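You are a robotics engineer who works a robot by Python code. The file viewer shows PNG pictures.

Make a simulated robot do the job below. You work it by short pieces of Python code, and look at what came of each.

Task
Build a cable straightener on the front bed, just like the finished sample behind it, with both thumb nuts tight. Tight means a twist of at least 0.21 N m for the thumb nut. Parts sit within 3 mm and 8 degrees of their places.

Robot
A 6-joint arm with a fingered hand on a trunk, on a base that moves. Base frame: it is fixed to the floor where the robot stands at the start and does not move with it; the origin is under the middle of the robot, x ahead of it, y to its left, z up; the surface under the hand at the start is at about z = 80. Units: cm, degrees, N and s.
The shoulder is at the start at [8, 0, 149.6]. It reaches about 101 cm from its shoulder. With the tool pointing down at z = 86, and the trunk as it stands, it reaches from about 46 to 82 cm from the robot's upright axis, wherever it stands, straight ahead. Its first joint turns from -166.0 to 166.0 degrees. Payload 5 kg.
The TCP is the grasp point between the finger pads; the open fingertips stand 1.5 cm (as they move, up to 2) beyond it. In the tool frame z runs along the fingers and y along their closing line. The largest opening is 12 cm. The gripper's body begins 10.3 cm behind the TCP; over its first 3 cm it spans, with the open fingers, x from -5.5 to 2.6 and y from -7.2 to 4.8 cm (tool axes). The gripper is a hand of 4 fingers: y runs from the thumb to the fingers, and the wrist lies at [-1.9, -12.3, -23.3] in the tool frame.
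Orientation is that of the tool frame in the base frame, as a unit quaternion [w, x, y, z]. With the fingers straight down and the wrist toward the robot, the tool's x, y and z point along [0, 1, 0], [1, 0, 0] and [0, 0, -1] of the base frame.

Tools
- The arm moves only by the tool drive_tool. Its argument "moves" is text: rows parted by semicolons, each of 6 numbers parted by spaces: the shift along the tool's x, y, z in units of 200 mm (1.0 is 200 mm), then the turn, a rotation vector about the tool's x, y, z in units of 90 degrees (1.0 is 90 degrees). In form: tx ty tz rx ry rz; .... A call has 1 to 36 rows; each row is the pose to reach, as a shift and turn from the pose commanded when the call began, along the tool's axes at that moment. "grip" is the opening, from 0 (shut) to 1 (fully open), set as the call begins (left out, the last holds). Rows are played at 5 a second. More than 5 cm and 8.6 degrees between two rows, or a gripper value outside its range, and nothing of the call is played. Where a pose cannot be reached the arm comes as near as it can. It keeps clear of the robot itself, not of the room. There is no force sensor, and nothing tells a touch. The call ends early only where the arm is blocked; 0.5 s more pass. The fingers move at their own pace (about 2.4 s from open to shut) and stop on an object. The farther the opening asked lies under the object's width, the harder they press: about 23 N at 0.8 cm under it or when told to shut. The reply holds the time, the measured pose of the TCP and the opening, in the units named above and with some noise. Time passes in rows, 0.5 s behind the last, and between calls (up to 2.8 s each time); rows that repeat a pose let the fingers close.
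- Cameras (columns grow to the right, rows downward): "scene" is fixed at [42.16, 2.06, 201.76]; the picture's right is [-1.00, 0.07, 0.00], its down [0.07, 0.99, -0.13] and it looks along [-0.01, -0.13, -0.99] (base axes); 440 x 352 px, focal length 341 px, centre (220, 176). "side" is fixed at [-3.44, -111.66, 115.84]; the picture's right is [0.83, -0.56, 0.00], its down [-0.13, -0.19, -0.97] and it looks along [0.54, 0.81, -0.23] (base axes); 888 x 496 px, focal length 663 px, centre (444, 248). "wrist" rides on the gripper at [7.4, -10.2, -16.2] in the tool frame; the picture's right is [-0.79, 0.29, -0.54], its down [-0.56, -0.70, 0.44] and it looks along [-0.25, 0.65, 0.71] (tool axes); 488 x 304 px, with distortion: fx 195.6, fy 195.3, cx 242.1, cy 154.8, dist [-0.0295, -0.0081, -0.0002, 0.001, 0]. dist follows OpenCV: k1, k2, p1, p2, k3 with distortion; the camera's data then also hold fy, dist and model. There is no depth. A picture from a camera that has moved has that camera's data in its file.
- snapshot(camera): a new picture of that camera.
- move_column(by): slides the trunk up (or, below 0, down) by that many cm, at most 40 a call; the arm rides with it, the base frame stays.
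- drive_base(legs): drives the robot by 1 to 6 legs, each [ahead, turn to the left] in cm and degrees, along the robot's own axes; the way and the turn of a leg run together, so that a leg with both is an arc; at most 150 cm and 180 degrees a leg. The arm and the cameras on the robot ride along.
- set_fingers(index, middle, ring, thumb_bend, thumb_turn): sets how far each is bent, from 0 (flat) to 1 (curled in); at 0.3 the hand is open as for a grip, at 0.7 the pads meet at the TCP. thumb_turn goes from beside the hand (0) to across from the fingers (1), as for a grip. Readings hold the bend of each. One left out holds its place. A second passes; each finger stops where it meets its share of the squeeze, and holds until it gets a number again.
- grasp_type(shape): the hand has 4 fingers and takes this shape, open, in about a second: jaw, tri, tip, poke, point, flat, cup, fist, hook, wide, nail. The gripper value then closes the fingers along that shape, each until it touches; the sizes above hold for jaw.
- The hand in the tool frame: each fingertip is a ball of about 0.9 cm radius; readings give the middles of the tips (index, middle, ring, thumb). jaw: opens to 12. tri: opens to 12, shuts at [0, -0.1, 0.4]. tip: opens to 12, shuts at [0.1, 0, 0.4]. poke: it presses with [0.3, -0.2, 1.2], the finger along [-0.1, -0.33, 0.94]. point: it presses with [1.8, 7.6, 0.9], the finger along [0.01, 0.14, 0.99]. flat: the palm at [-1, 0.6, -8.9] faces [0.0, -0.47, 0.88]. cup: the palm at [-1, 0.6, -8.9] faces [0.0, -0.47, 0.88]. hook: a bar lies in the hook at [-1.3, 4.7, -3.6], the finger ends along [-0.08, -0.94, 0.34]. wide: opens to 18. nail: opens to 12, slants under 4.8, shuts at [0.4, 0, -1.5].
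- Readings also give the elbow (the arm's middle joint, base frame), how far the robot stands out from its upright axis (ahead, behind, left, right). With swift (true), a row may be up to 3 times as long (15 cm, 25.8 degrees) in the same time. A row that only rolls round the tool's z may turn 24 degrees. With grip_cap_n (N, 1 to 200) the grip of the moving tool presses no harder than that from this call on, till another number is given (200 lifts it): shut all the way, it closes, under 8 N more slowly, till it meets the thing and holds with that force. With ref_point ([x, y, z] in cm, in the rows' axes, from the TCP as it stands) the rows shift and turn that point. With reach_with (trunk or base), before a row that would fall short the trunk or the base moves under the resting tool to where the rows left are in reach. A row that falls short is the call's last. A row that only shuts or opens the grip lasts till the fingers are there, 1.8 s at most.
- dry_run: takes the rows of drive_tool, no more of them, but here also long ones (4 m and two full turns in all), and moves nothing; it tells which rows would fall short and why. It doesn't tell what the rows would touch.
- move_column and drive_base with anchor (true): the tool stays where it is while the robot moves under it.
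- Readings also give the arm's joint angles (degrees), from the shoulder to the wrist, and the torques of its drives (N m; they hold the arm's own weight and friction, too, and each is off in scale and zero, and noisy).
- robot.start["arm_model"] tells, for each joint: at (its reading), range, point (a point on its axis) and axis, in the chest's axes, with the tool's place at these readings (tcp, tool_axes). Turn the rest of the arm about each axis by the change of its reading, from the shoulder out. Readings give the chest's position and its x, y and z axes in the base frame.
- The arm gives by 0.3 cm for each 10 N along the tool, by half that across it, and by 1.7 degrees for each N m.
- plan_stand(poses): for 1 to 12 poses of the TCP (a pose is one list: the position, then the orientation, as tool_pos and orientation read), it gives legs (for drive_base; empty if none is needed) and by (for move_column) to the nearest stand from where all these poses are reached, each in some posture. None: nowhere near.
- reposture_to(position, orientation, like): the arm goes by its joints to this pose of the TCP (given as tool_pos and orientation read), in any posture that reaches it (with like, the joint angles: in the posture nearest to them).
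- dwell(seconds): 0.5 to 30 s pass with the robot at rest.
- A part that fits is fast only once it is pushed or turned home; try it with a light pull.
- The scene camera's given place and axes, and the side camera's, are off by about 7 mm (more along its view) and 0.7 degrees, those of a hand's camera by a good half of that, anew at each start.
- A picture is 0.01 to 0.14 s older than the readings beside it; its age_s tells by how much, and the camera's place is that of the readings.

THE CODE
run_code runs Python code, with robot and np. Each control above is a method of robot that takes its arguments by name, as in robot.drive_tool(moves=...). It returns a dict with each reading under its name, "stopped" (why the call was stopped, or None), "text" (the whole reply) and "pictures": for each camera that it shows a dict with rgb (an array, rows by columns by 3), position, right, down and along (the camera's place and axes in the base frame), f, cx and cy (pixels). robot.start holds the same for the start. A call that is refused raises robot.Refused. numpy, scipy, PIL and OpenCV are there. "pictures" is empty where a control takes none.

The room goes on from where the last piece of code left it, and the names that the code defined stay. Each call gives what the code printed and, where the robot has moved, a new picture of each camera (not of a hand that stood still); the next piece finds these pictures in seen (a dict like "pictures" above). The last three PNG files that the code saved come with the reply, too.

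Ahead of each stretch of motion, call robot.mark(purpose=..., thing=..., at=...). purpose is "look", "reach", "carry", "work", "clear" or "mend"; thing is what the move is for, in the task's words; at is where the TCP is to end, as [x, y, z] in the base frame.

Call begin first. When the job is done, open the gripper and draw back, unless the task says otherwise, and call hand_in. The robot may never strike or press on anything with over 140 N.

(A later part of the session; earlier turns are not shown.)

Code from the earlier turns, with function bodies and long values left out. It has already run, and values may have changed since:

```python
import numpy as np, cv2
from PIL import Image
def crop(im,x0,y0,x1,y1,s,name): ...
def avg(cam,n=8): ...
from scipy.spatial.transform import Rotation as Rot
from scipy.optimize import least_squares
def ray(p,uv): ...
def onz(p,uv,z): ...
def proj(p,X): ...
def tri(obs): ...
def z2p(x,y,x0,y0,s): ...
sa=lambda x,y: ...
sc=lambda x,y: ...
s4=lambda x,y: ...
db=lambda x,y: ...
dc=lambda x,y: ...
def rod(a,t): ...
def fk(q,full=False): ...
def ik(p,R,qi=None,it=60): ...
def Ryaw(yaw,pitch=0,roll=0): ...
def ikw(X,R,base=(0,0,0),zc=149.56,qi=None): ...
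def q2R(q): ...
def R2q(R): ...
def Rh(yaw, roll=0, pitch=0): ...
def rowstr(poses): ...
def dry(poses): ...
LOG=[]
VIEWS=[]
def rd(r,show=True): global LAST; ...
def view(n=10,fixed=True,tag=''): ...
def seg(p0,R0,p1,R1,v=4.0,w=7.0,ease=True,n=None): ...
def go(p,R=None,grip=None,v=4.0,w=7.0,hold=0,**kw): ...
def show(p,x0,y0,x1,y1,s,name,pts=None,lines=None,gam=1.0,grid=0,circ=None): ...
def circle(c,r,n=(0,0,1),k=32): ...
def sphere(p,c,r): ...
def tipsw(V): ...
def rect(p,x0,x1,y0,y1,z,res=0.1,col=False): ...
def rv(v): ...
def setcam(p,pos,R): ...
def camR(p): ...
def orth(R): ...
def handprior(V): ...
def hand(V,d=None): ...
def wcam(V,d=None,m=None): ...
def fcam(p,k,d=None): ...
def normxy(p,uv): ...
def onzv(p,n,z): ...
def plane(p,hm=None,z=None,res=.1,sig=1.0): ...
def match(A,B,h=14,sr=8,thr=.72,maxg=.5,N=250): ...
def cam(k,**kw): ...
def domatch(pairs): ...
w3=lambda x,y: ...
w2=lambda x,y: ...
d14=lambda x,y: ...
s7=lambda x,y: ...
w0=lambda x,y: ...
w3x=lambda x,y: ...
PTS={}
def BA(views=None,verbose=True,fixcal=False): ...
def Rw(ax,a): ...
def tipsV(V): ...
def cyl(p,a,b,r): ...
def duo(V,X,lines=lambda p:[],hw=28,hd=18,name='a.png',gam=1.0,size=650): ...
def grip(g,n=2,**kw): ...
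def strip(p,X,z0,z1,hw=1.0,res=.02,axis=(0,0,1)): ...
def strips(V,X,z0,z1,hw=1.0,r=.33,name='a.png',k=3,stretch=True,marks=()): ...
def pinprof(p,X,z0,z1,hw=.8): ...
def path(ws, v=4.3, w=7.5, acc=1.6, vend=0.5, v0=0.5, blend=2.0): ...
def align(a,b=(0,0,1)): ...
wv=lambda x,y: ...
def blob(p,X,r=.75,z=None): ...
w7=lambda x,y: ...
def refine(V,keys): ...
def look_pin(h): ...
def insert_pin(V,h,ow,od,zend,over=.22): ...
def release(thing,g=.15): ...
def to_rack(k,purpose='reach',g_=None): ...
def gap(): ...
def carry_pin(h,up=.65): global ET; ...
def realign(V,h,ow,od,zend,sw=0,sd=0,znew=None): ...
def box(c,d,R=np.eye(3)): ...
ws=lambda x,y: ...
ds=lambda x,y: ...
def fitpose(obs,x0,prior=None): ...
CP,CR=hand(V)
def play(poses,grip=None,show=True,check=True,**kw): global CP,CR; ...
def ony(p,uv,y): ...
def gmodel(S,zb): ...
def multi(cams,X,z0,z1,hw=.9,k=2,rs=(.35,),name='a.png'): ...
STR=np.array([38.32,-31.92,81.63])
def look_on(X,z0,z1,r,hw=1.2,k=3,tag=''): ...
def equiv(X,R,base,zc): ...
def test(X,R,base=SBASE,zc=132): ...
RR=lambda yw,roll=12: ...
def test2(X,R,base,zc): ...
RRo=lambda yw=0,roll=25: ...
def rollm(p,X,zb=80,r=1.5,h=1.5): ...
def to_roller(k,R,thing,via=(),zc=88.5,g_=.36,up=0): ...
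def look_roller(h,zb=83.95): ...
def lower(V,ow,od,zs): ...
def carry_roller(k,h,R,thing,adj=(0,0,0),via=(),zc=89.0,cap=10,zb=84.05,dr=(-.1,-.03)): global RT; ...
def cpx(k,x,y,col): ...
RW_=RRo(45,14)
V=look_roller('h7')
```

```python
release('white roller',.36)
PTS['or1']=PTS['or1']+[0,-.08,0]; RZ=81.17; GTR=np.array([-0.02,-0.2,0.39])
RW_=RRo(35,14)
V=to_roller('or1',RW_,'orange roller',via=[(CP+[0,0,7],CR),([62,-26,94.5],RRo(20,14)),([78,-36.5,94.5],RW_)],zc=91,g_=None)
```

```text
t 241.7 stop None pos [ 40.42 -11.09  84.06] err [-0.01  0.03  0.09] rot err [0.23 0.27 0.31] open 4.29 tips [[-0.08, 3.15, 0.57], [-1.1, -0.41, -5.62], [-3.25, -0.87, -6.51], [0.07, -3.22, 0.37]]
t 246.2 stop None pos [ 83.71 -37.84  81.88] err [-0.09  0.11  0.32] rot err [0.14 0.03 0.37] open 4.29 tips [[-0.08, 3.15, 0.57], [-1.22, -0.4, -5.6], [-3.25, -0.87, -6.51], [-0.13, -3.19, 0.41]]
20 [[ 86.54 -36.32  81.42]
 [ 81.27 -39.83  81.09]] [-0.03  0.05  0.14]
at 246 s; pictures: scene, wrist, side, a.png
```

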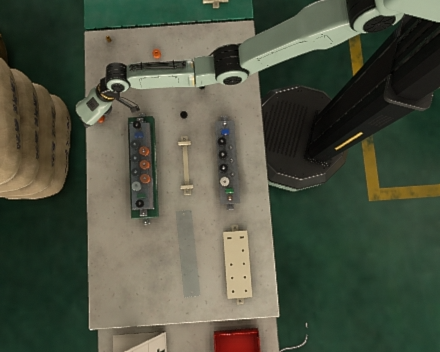

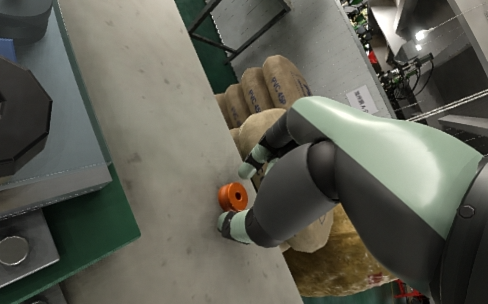

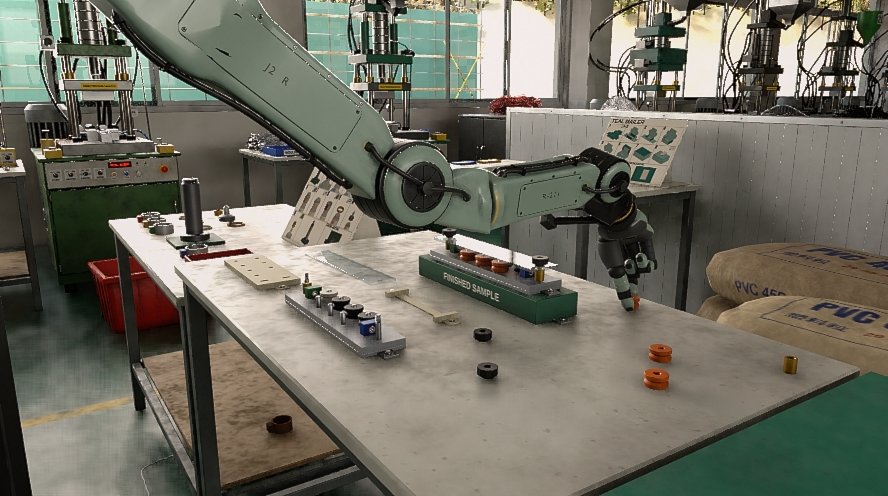

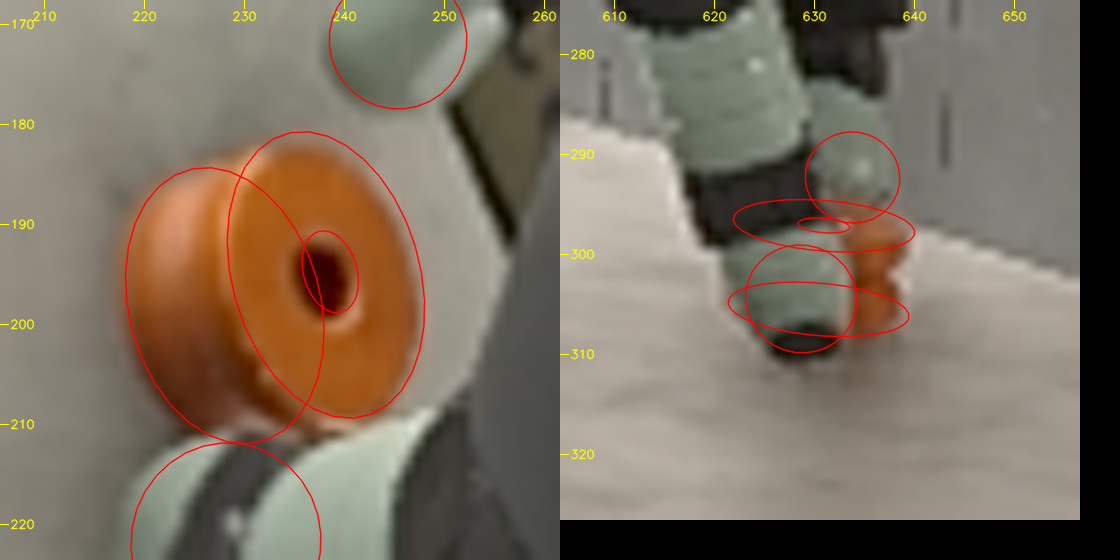

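```python
V=carry_roller('or1','h6',RRo(0,14),'orange roller onto its pin',zc=94,via=[([62,-25,94.5],RRo(20,14)),([42,-15,90],RRo(0,14))],dr=(-.22,-.17),zb=84.2)
```

```text
t 247.9 stop None pos [ 83.76 -38.01  81.74] err [-0.04 -0.06  0.18] rot err [0.04 0.08 0.35] open 2.11 tips [[0.19, 1.65, 0.49], [-1.1, -0.36, -6.23], [-3.31, -0.77, -7.09], [-0.2, -2.61, 0.5]]
t 252.6 stop None pos [ 37.2  -13.49  85.66] err [-0.1  0.  -0.1] rot err [0.24 0.07 0.01] open 2.28 tips [[0.21, 1.85, 0.46], [-1.14, -0.32, -6.86], [-3.28, -0.59, -7.71], [-0.11, -2.46, 0.32]]
[array([-0.72, -0.69,  0.  ]), array([ 0.93, -0.38,  0.  ])]
at 253 s; pictures: scene, wrist, side, a.png
```

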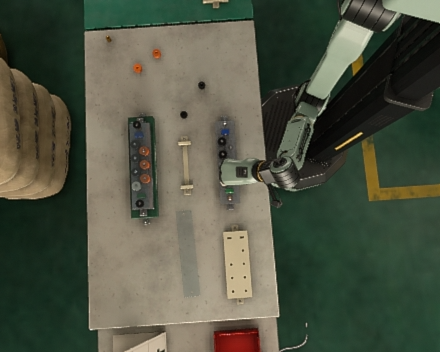

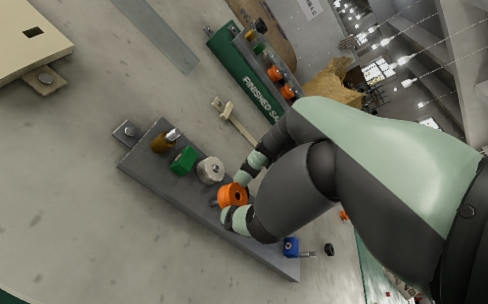

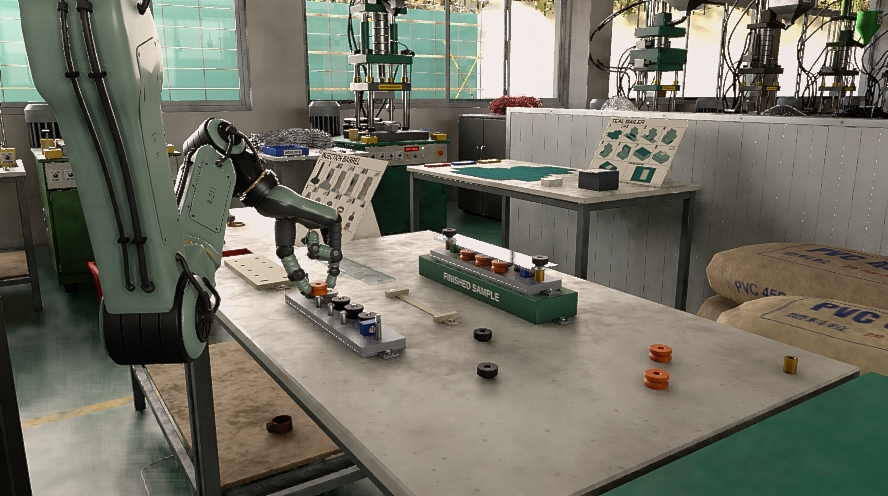

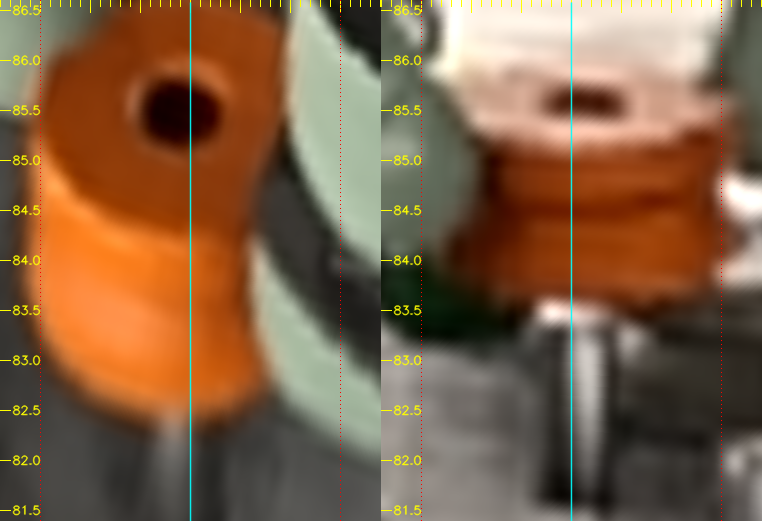

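```python
lower(V,-.12,.09,(.2,.45,.75,1.1,1.45,1.75))
V=look_roller('h6')
```

```text
t 254.1 stop None pos [ 37.12 -13.5   83.86] err [-0.06  0.04 -0.15] rot err [0.32 0.17 0.17] open 2.29 tips [[0.21, 1.85, 0.46], [-1.14, -0.32, -6.86], [-3.36, -0.59, -7.49], [-0.11, -2.46, 0.32]]
corr [-0.12 -0.05] force ~ 0.4
[array([-0.72, -0.7 ,  0.  ]), array([ 0.93, -0.38,  0.  ])]
at 254 s; pictures: scene, wrist, side, a.png
```

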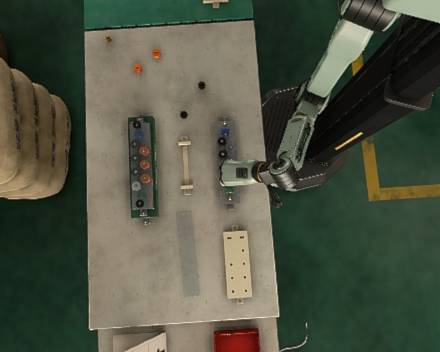

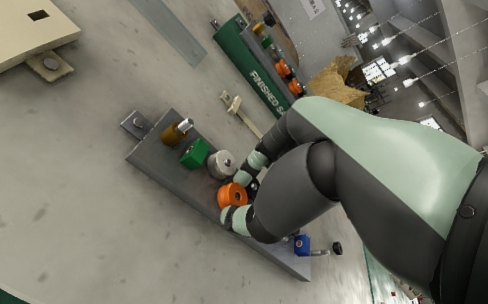

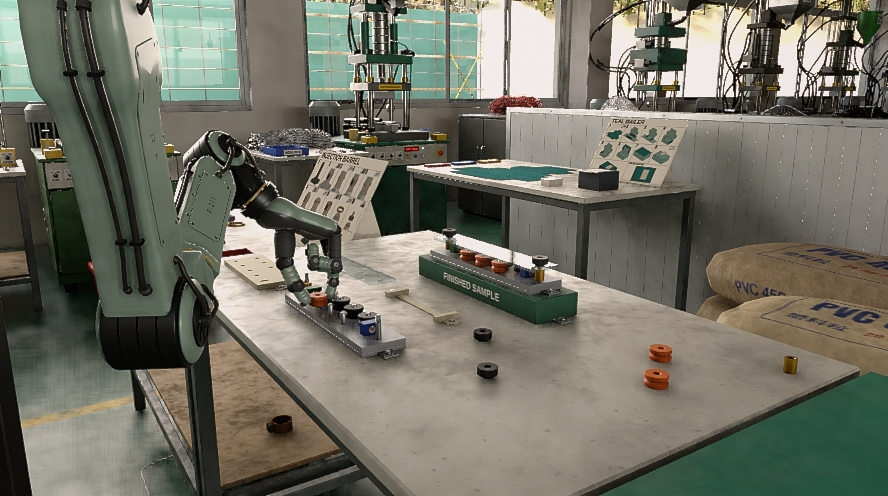

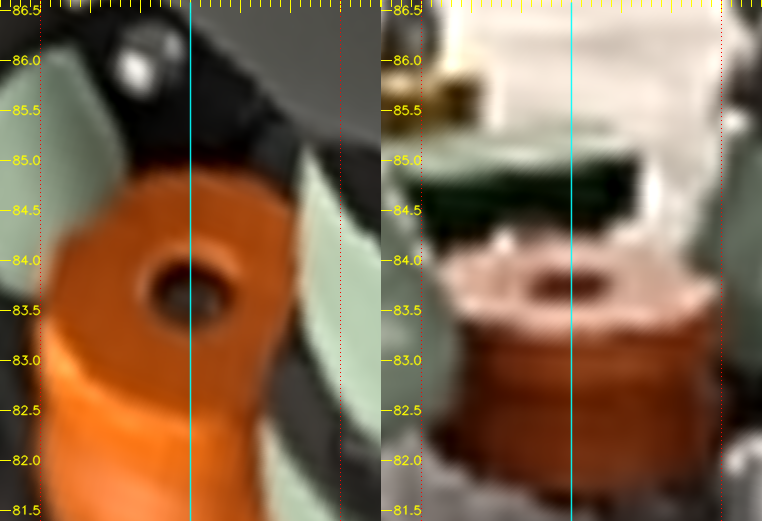

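```python
release('orange roller',.36); RZ=81.2
V=to_roller('or2',RRo(0,20),'orange roller',via=[(CP+[0,0,5],CR),([54,-42,89],RRo(0,20))],g_=None)
import shutil; shutil.copy('a.png','g.png')
V=carry_roller('or2','h4',RRo(0,20),'orange roller onto its pin',via=[([52,-38,89],RRo(0,20))],dr=(-.15,-.05),zb=84.15)
```

```text
t 255.7 stop None pos [ 37.12 -13.5   83.9 ] err [-0.06  0.04 -0.11] rot err [0.4  0.06 0.02] open 4.13 tips [[0.11, 3.01, 0.54], [-1.19, -0.38, -5.84], [-3.25, -0.81, -6.55], [-0.05, -3.24, 0.4]]
t 260.0 stop None pos [ 69.4  -55.77  81.86] err [0.25 0.3  0.29] rot err [0.48 0.16 0.31] open 4.14 tips [[0.11, 3.01, 0.54], [-1.17, -0.4, -5.51], [-3.25, -0.81, -6.55], [-0.22, -3.26, 0.33]]
19 [[ 72.38 -55.92  81.5 ]
 [ 66.1  -56.03  81.33]] [0.19 0.29 0.24]
t 261.7 stop None pos [ 69.35 -55.8   81.81] err [0.2  0.27 0.24] rot err [0.48 0.16 0.31] open 2.15 tips [[0.17, 1.72, 0.39], [-1.16, -0.34, -6.3], [-3.28, -0.86, -7.22], [-0.29, -2.58, 0.41]]
t 265.8 stop None pos [ 37.27 -18.24  85.72] err [ 0.11  0.01 -0.  ] rot err [0.24 0.09 0.31] open 2.15 tips [[0.17, 1.72, 0.39], [-1.15, -0.33, -6.93], [-3.27, -0.42, -7.68], [-0.28, -2.59, 0.39]]
[array([-0.76, -0.64,  0.  ]), array([ 0.92, -0.39,  0.  ])]
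at 266 s; pictures: scene, wrist, side, g.png, a.png
```

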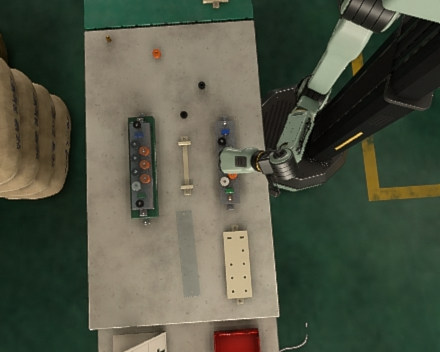

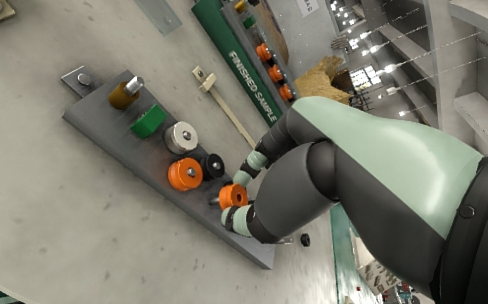

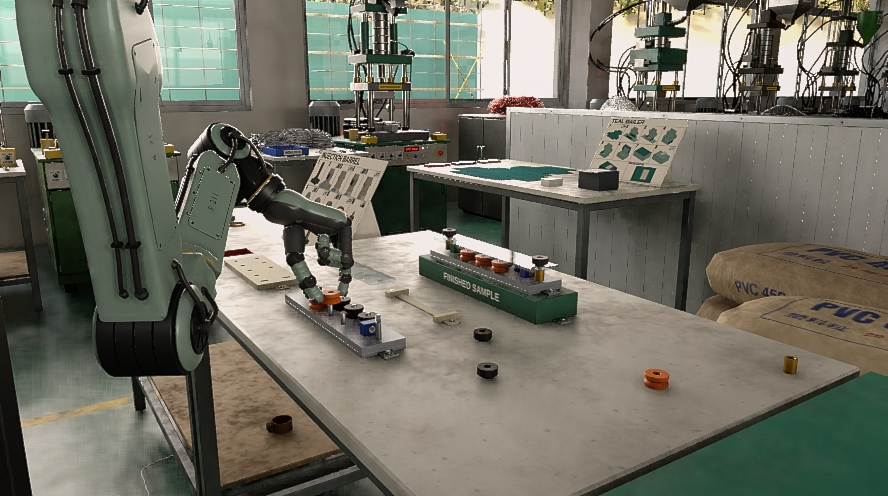

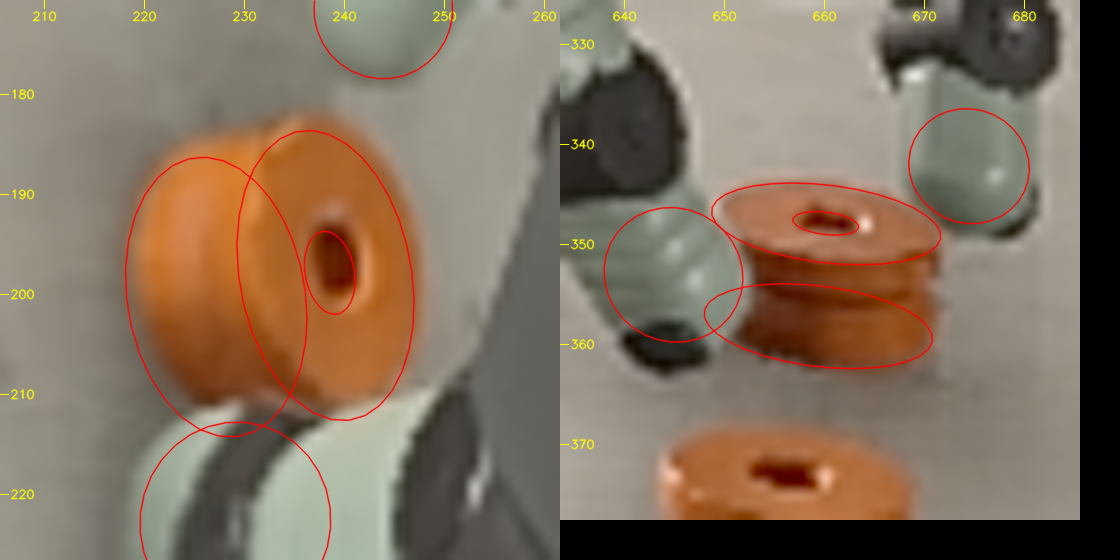

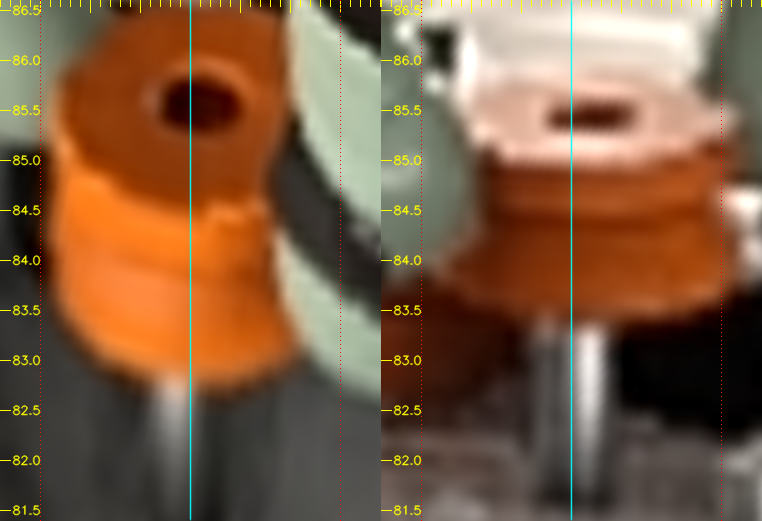

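```python
lower(V,.12,.17,(.15,.4,.7,1.05,1.4,1.68))
V=look_roller('h4')
```

```text
t 267.5 stop None pos [ 37.12 -17.91  83.99] err [ 0.03  0.08 -0.05] rot err [0.32 0.17 0.3 ] open 2.22 tips [[0.21, 1.79, 0.44], [-1.08, -0.26, -6.7], [-3.26, -0.65, -7.56], [-0.28, -2.59, 0.39]]
corr [-0.07  0.27] force ~ -0.5
[array([-0.77, -0.64,  0.  ]), array([ 0.92, -0.39,  0.  ])]
at 268 s; pictures: scene, wrist, side, a.png
```

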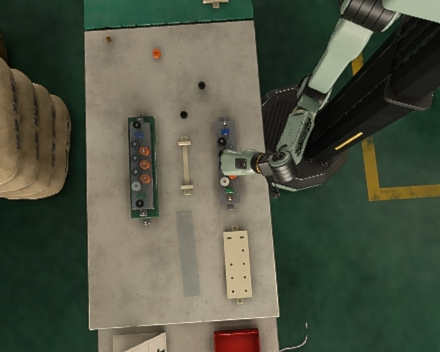

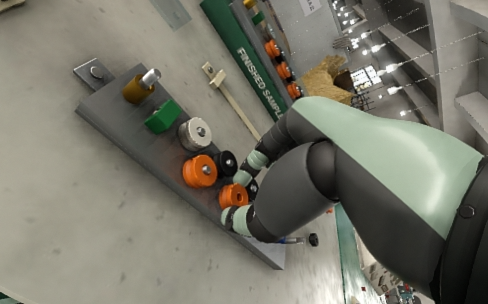

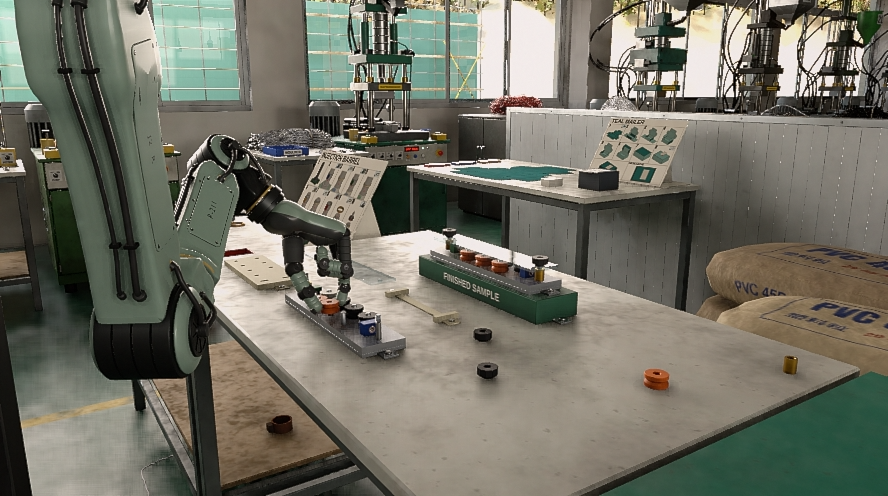

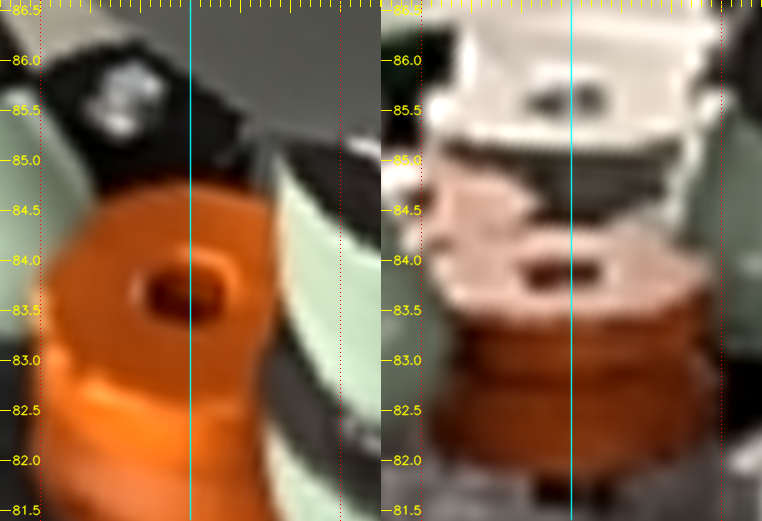

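```python
def resync(t0,apply=True):
    global CP,CR
    L=[l for l in LOG if l['time_s']>t0 and np.linalg.norm(np.array(l['tool_pos'])-l['CP'])<.7]
    A=np.array([l['CP'] for l in L]); B=np.array([l['tool_pos'] for l in L]); E=np.array([np.degrees(Rot.from_matrix(q2R(l['orientation'])@l['CR'].T).as_rotvec()) for l in L]); c=A.mean(0)
    f=lambda x:np.r_[(((A-c)@rv(x[3:]).T+c+x[:3]-B)/.08).ravel(),((E-x[3:])/.13).ravel()]
    s=least_squares(f,np.zeros(6),loss='soft_l1'); x=s.x; print('resync',len(L),x,'rms',np.sqrt((s.fun**2).mean()).round(2))
    if apply: CP=rv(x[3:])@(CP-c)+c+x[:3]; CR=rv(x[3:])@CR
release('orange roller',.36); resync(204); TS=LAST['time_s']; RZ=81.27; GTR=np.array([-0.04,-0.2,0.39])
V=to_roller('or3',RRo(0,20),'orange roller',via=[(CP+[0,0,5],CR),([51,-42,89],RRo(0,20))],g_=None)
shutil.copy('a.png','g.png')
V=carry_roller('or3','h2',RRo(0,20),'orange roller onto its pin',via=[([49,-38,89],RRo(0,20))],dr=(-.12,-.03),zb=84.1)
```

```text
t 269.3 stop None pos [ 37.12 -17.89  84.01] err [ 0.03  0.1  -0.03] rot err [0.32 0.19 0.46] open 4.39 tips [[0.01, 3.1, 0.49], [-1.22, -0.35, -5.58], [-3.26, -0.77, -6.61], [-0.02, -3.26, 0.28]]
resync 27 [ 0.03  0.07  0.04  0.12 -0.03  0.22] rms 1.32
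t 273.6 stop None pos [ 62.1  -61.28  81.81] err [0.13 0.02 0.17] rot err [-0.15  0.1  -0.12] open 4.39 tips [[0.01, 3.1, 0.49], [-1.22, -0.35, -5.58], [-3.26, -0.77, -6.61], [-0.11, -3.19, 0.33]]
19 [[ 65.12 -61.51  81.5 ]
 [ 58.83 -61.4   81.2 ]] [0.03 0.03 0.08]
t 274.9 stop None pos [ 62.08 -61.31  81.76] err [ 0.11 -0.01  0.12] rot err [-0.07  0.18 -0.13] open 2.25 tips [[0.3, 1.7, 0.55], [-1.21, -0.4, -5.92], [-3.38, -0.72, -6.86], [-0.22, -2.61, 0.28]]
t 279.0 stop None pos [ 37.13 -23.03  85.56] err [ 0.02  0.05 -0.18] rot err [ 0.1   0.03 -0.01] open 2.04 tips [[0.08, 1.85, 0.46], [-1.06, -0.28, -6.86], [-3.37, -0.44, -7.7], [-0.18, -2.57, 0.47]]
[array([-0.77, -0.64,  0.  ]), array([ 0.91, -0.41,  0.  ])]
at 279 s; pictures: scene, wrist, side, g.png, a.png
```

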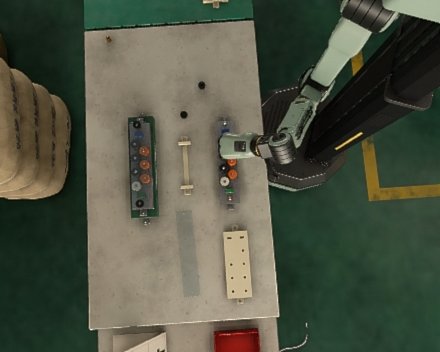

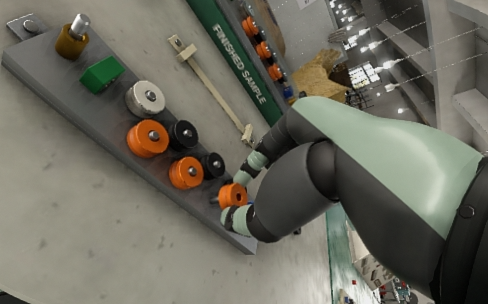

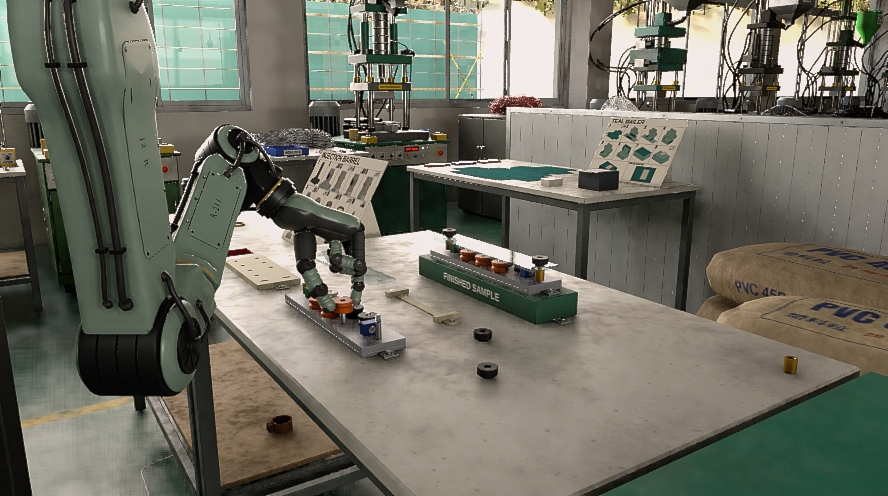

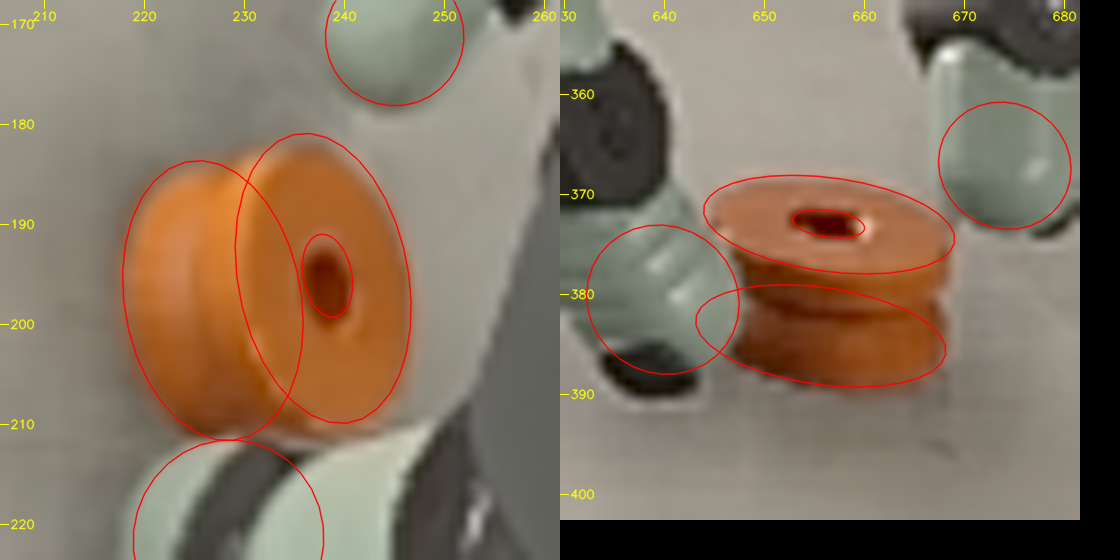

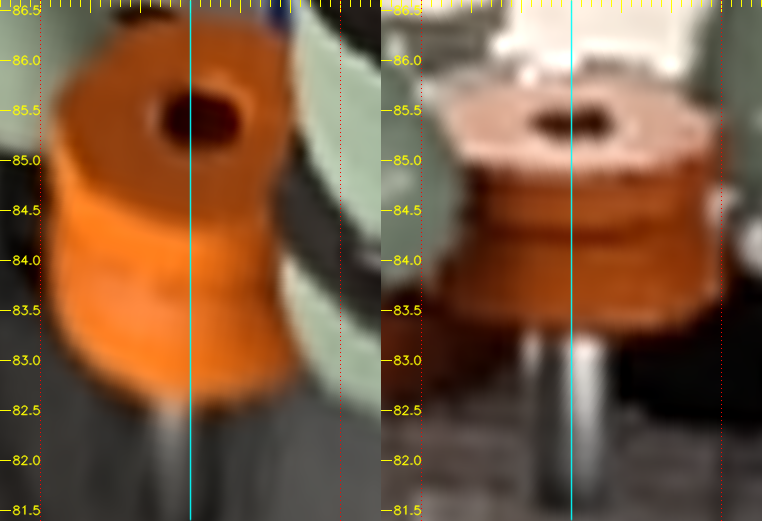

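```python
lower(V,.14,.06,(.12,.35,.65,1.0,1.3,1.58))
V=look_roller('h2')
cs=[wcam([v for v in VIEWS if v['tag']=='at '+k][0]) for k in ('or2','or3','bk1','bk2')]+[cam('d')]
multi(cs,PTS['sp2'],79.4,82.8,hw=1.3,rs=(.78,),name='b.png');
```

```text
t 280.7 stop None pos [ 37.17 -22.86  84.  ] err [ 0.04  0.03 -0.16] rot err [ 0.02  0.12 -0.03] open 2.32 tips [[0.15, 1.78, 0.53], [-1.11, -0.34, -6.81], [-3.33, -0.6, -7.6], [-0.13, -2.63, 0.34]]
corr [0.02 0.19] force ~ 0.2
[array([-0.77, -0.64,  0.  ]), array([ 0.91, -0.41,  0.  ])]
at 281 s; pictures: scene, wrist, side, a.png, b.png
```

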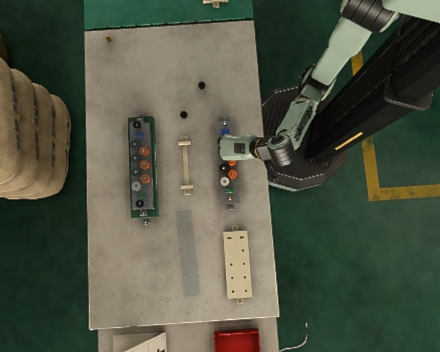

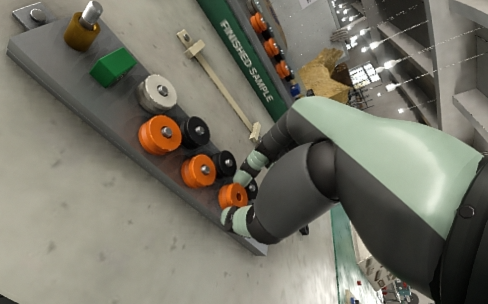

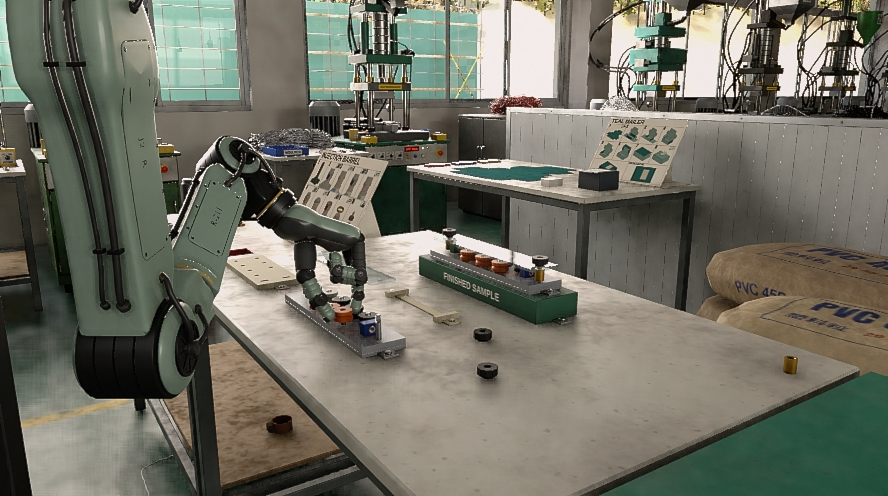

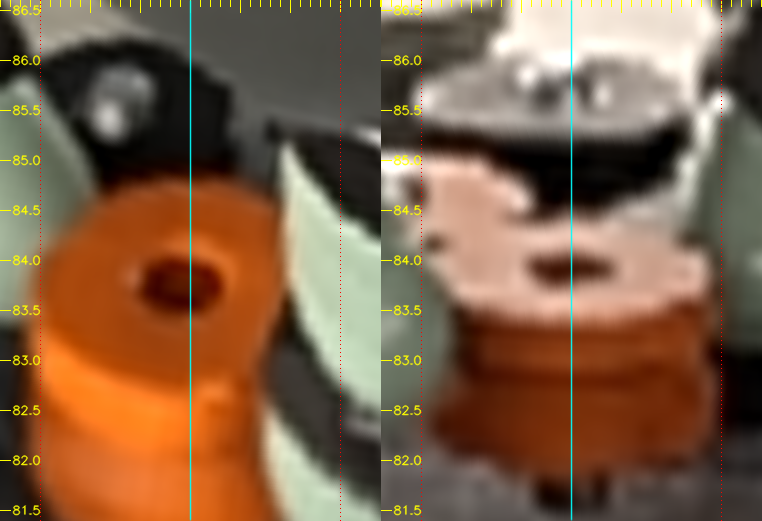

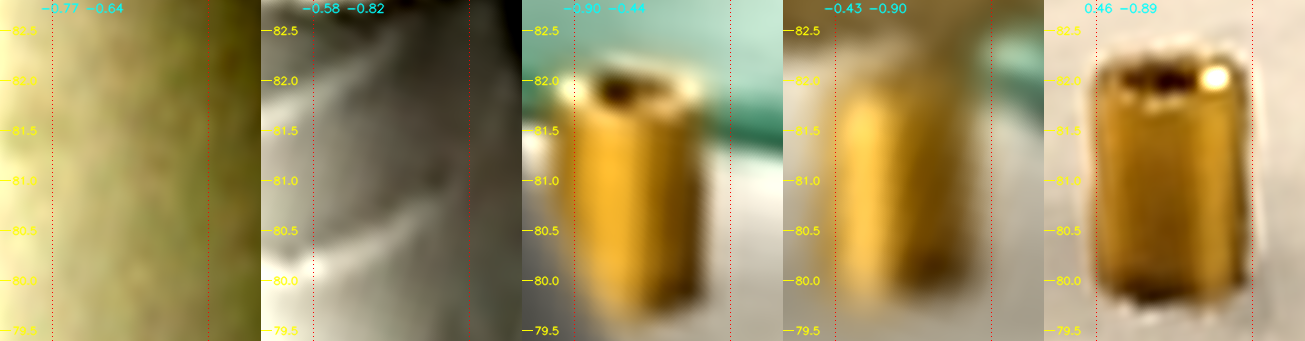

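```python
release('orange roller',.36)
SP2=np.array([79.49,-68.58,80]); RS2=Rw('z',-2)@Rw('y',-6)@Rh(0,25); GTS=np.array([0.08,-0.12,0.38])
g=SP2+[-.03,0,1.33]-RS2@GTS
robot.mark(purpose='reach',thing='second brass spacer',at=g.round(1).tolist())
print(dry([(CP+[0,0,5],CR),(np.r_[STR[:2],88],RS2),(np.r_[STR[:2],83.2],RS2)])[:200])
play(path([(CP+[0,0,4],CR)],v0=.4,vend=1.5),show=False)
play(path([([54,-42,89],RS2),([g[0],g[1],87.5],RS2),(g,RS2)],blend=3,v0=1.2),.24)
V=view(tag='at sp2'); T=tipsV(V); print(T[[0,3]],hand(V)[0]-CP)
duo(V,SP2+[0,0,1],lambda p:cyl(p,SP2,SP2+[0,0,2],.78)+[sphere(p,T[0],.8),sphere(p,T[3],.9)],hw=25,hd=25,size=500);
```

```text
t 282.3 stop None pos [ 37.16 -22.86  84.01] err [ 0.03  0.03 -0.15] rot err [ 0.02  0.12 -0.03] open 4.26 tips [[0.03, 3.08, 0.45], [-1.13, -0.36, -5.74], [-3.38, -0.79, -6.57], [-0.1, -3.21, 0.28]]
every row is in reach
fingertips at the last pose, as now bent (base frame): [[41.4, -32.2, 83.0], [37.4, -30.5, 88.7], [36.7, -32.1, 90.3], [35.1, -31.9, 82.5]]
t 287.7 stop None pos [ 79.48 -68.57  81.89] err [-0.06 -0.08  0.17] rot err [ 0.14 -0.01  0.01] open 2.77 tips [[0.06, 2.29, 0.48], [-1.23, -0.48, -5.57], [-3.38, -0.79, -6.57], [-0.08, -2.4, 0.38]]
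[[ 81.82 -68.73  81.56]
 [ 77.14 -68.65  81.22]] [-0.05 -0.01  0.06]
at 288 s; pictures: scene, wrist, side, a.png
```

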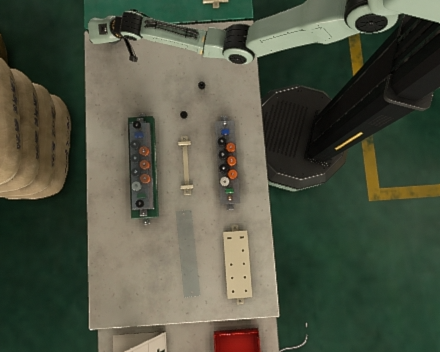

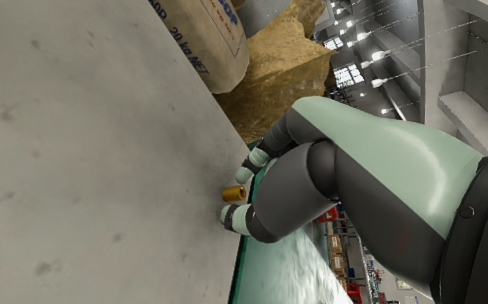

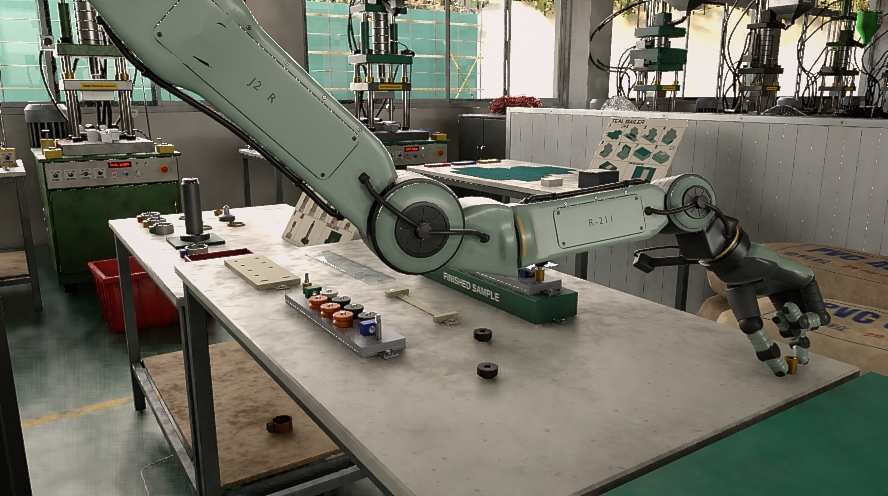

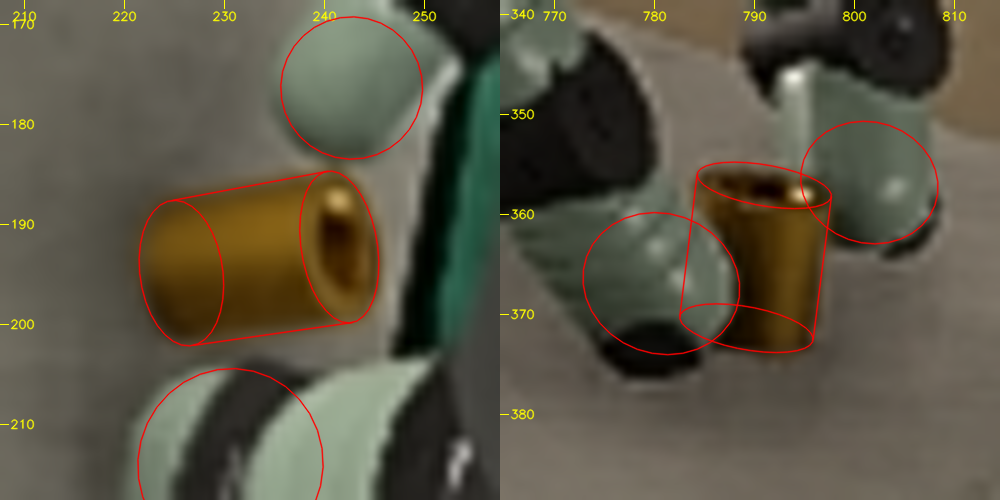

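```python
grip(0,1,grip_cap_n=10); assert 2.6<gap()<3.5
t=CP+np.r_[STR[:2]-SP2[:2]+[.05,0],85.9-80]
robot.mark(purpose='carry',thing='brass spacer onto the right stud',at=(t-[0,0,4.2]).round(1).tolist())
play(path([([CP[0],CP[1],88.5],CR),([52,-42,89.5],CR),([t[0],t[1],t[2]+1.3],CR),(t,CR)],blend=2.5,vend=.35,v0=.3))
V=look_on(STR,83.6,88.4,.78,tag='sp2 above stud')
```

```text
t 289.2 stop None pos [ 79.57 -68.51  81.7 ] err [ 0.03 -0.02 -0.02] rot err [0.   0.17 0.05] open 1.06 tips [[0.19, 1.13, 0.51], [-1.2, -0.36, -6.08], [-3.29, -0.77, -6.98], [-0.19, -1.68, 0.35]]
t 293.7 stop None pos [ 38.52 -31.89  87.5 ] err [ 0.1  -0.06 -0.12] rot err [0.08 0.09 0.07] open 0.85 tips [[0.36, 1.19, 0.64], [-1.02, -0.34, -6.89], [-3.33, -0.48, -7.69], [0.0, -1.7, 0.28]]
[array([-0.78, -0.62,  0.  ]), array([ 0.89, -0.46,  0.  ])]
at 294 s; pictures: scene, wrist, side, a.png
```

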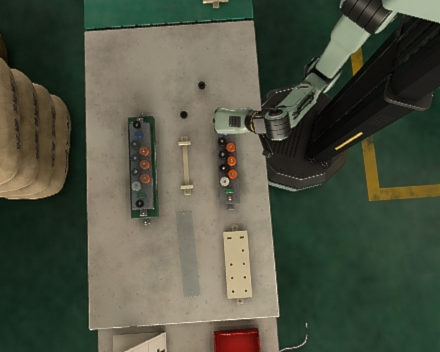

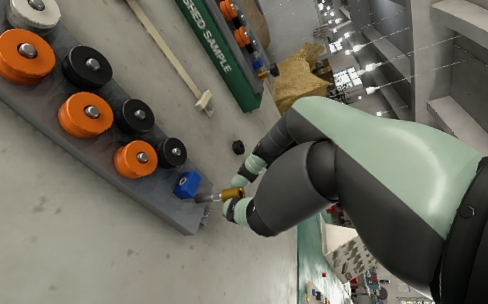

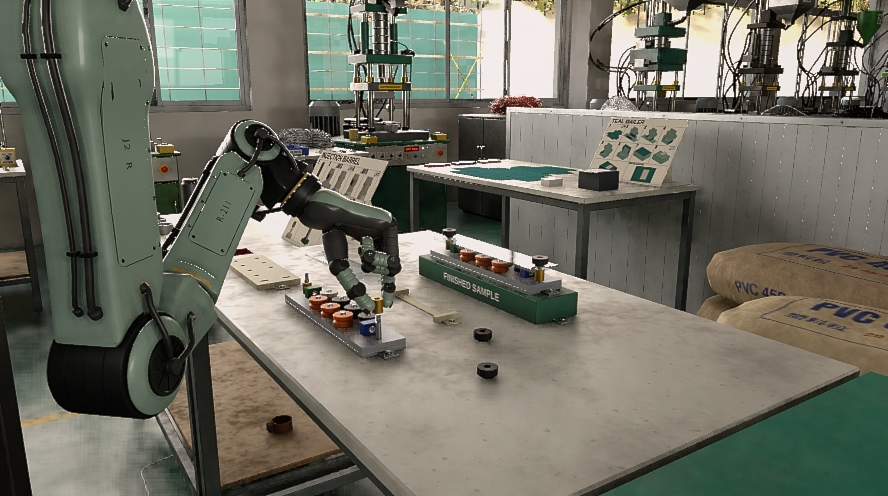

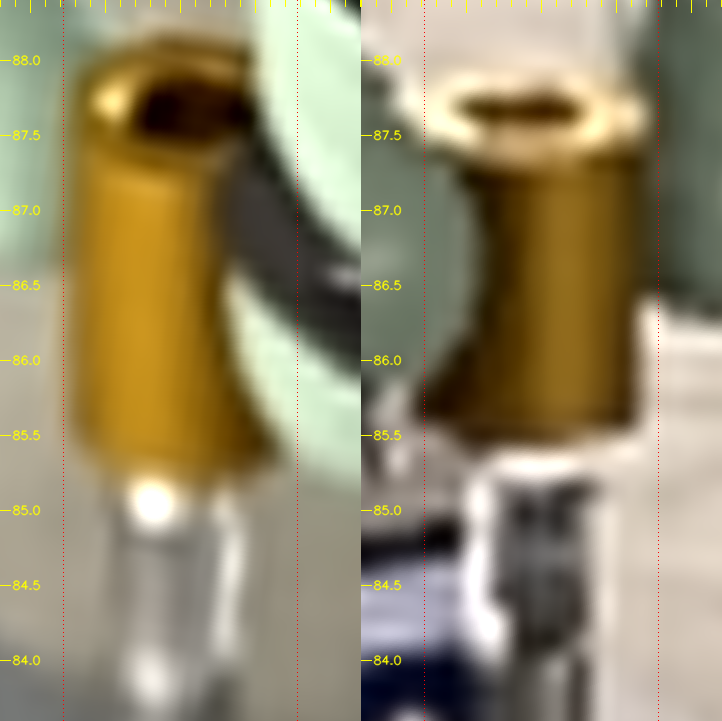

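```python
t0=LAST['joint torques'][3]
lower(V,.055,-.06,(.08,.3,.6,.95,1.3))
assert abs(t0-LAST['joint torques'][3])<1.2
play([(CP+[0,0,-z],CR) for z in (.5,1.2,1.9,2.4,2.65)])
V=look_on(STR,81.2,85.8,.78,k=2,tag='sp2 down')
pc=[cam('s'),wcam(VIEWS[1]),wcam(VIEWS[2]),wcam([v for v in VIEWS if v['tag']=='after sp1'][0])]
ims=[rect(p,48,60,-4,31,80.3,.025,True) for p in pc[:3]]
ims=[np.clip((i-np.percentile(i,3))*255/(np.percentile(i,97)-np.percentile(i,3)),0,255).astype(np.uint8) for i in ims]
Image.fromarray(np.vstack(ims)).save('b.png')
```

```text
t 295.2 stop None pos [ 38.48 -31.73  86.2 ] err [-0.01  0.1  -0.12] rot err [0.08 0.09 0.07] open 1.14 tips [[0.22, 1.14, 0.52], [-1.11, -0.37, -6.72], [-3.28, -0.59, -7.56], [-0.12, -1.79, 0.28]]
corr [0.07 0.  ] force ~ -0.4
t 296.5 stop None pos [ 38.43 -31.9   83.53] err [-0.06 -0.07 -0.14] rot err [0.08 0.09 0.07] open 1.15 tips [[0.22, 1.14, 0.52], [-1.11, -0.37, -6.72], [-3.28, -0.59, -7.56], [0.0, -1.73, 0.37]]
[array([-0.78, -0.62,  0.  ]), array([ 0.89, -0.46,  0.  ])]
at 296 s; pictures: scene, wrist, side, a.png, b.png
```

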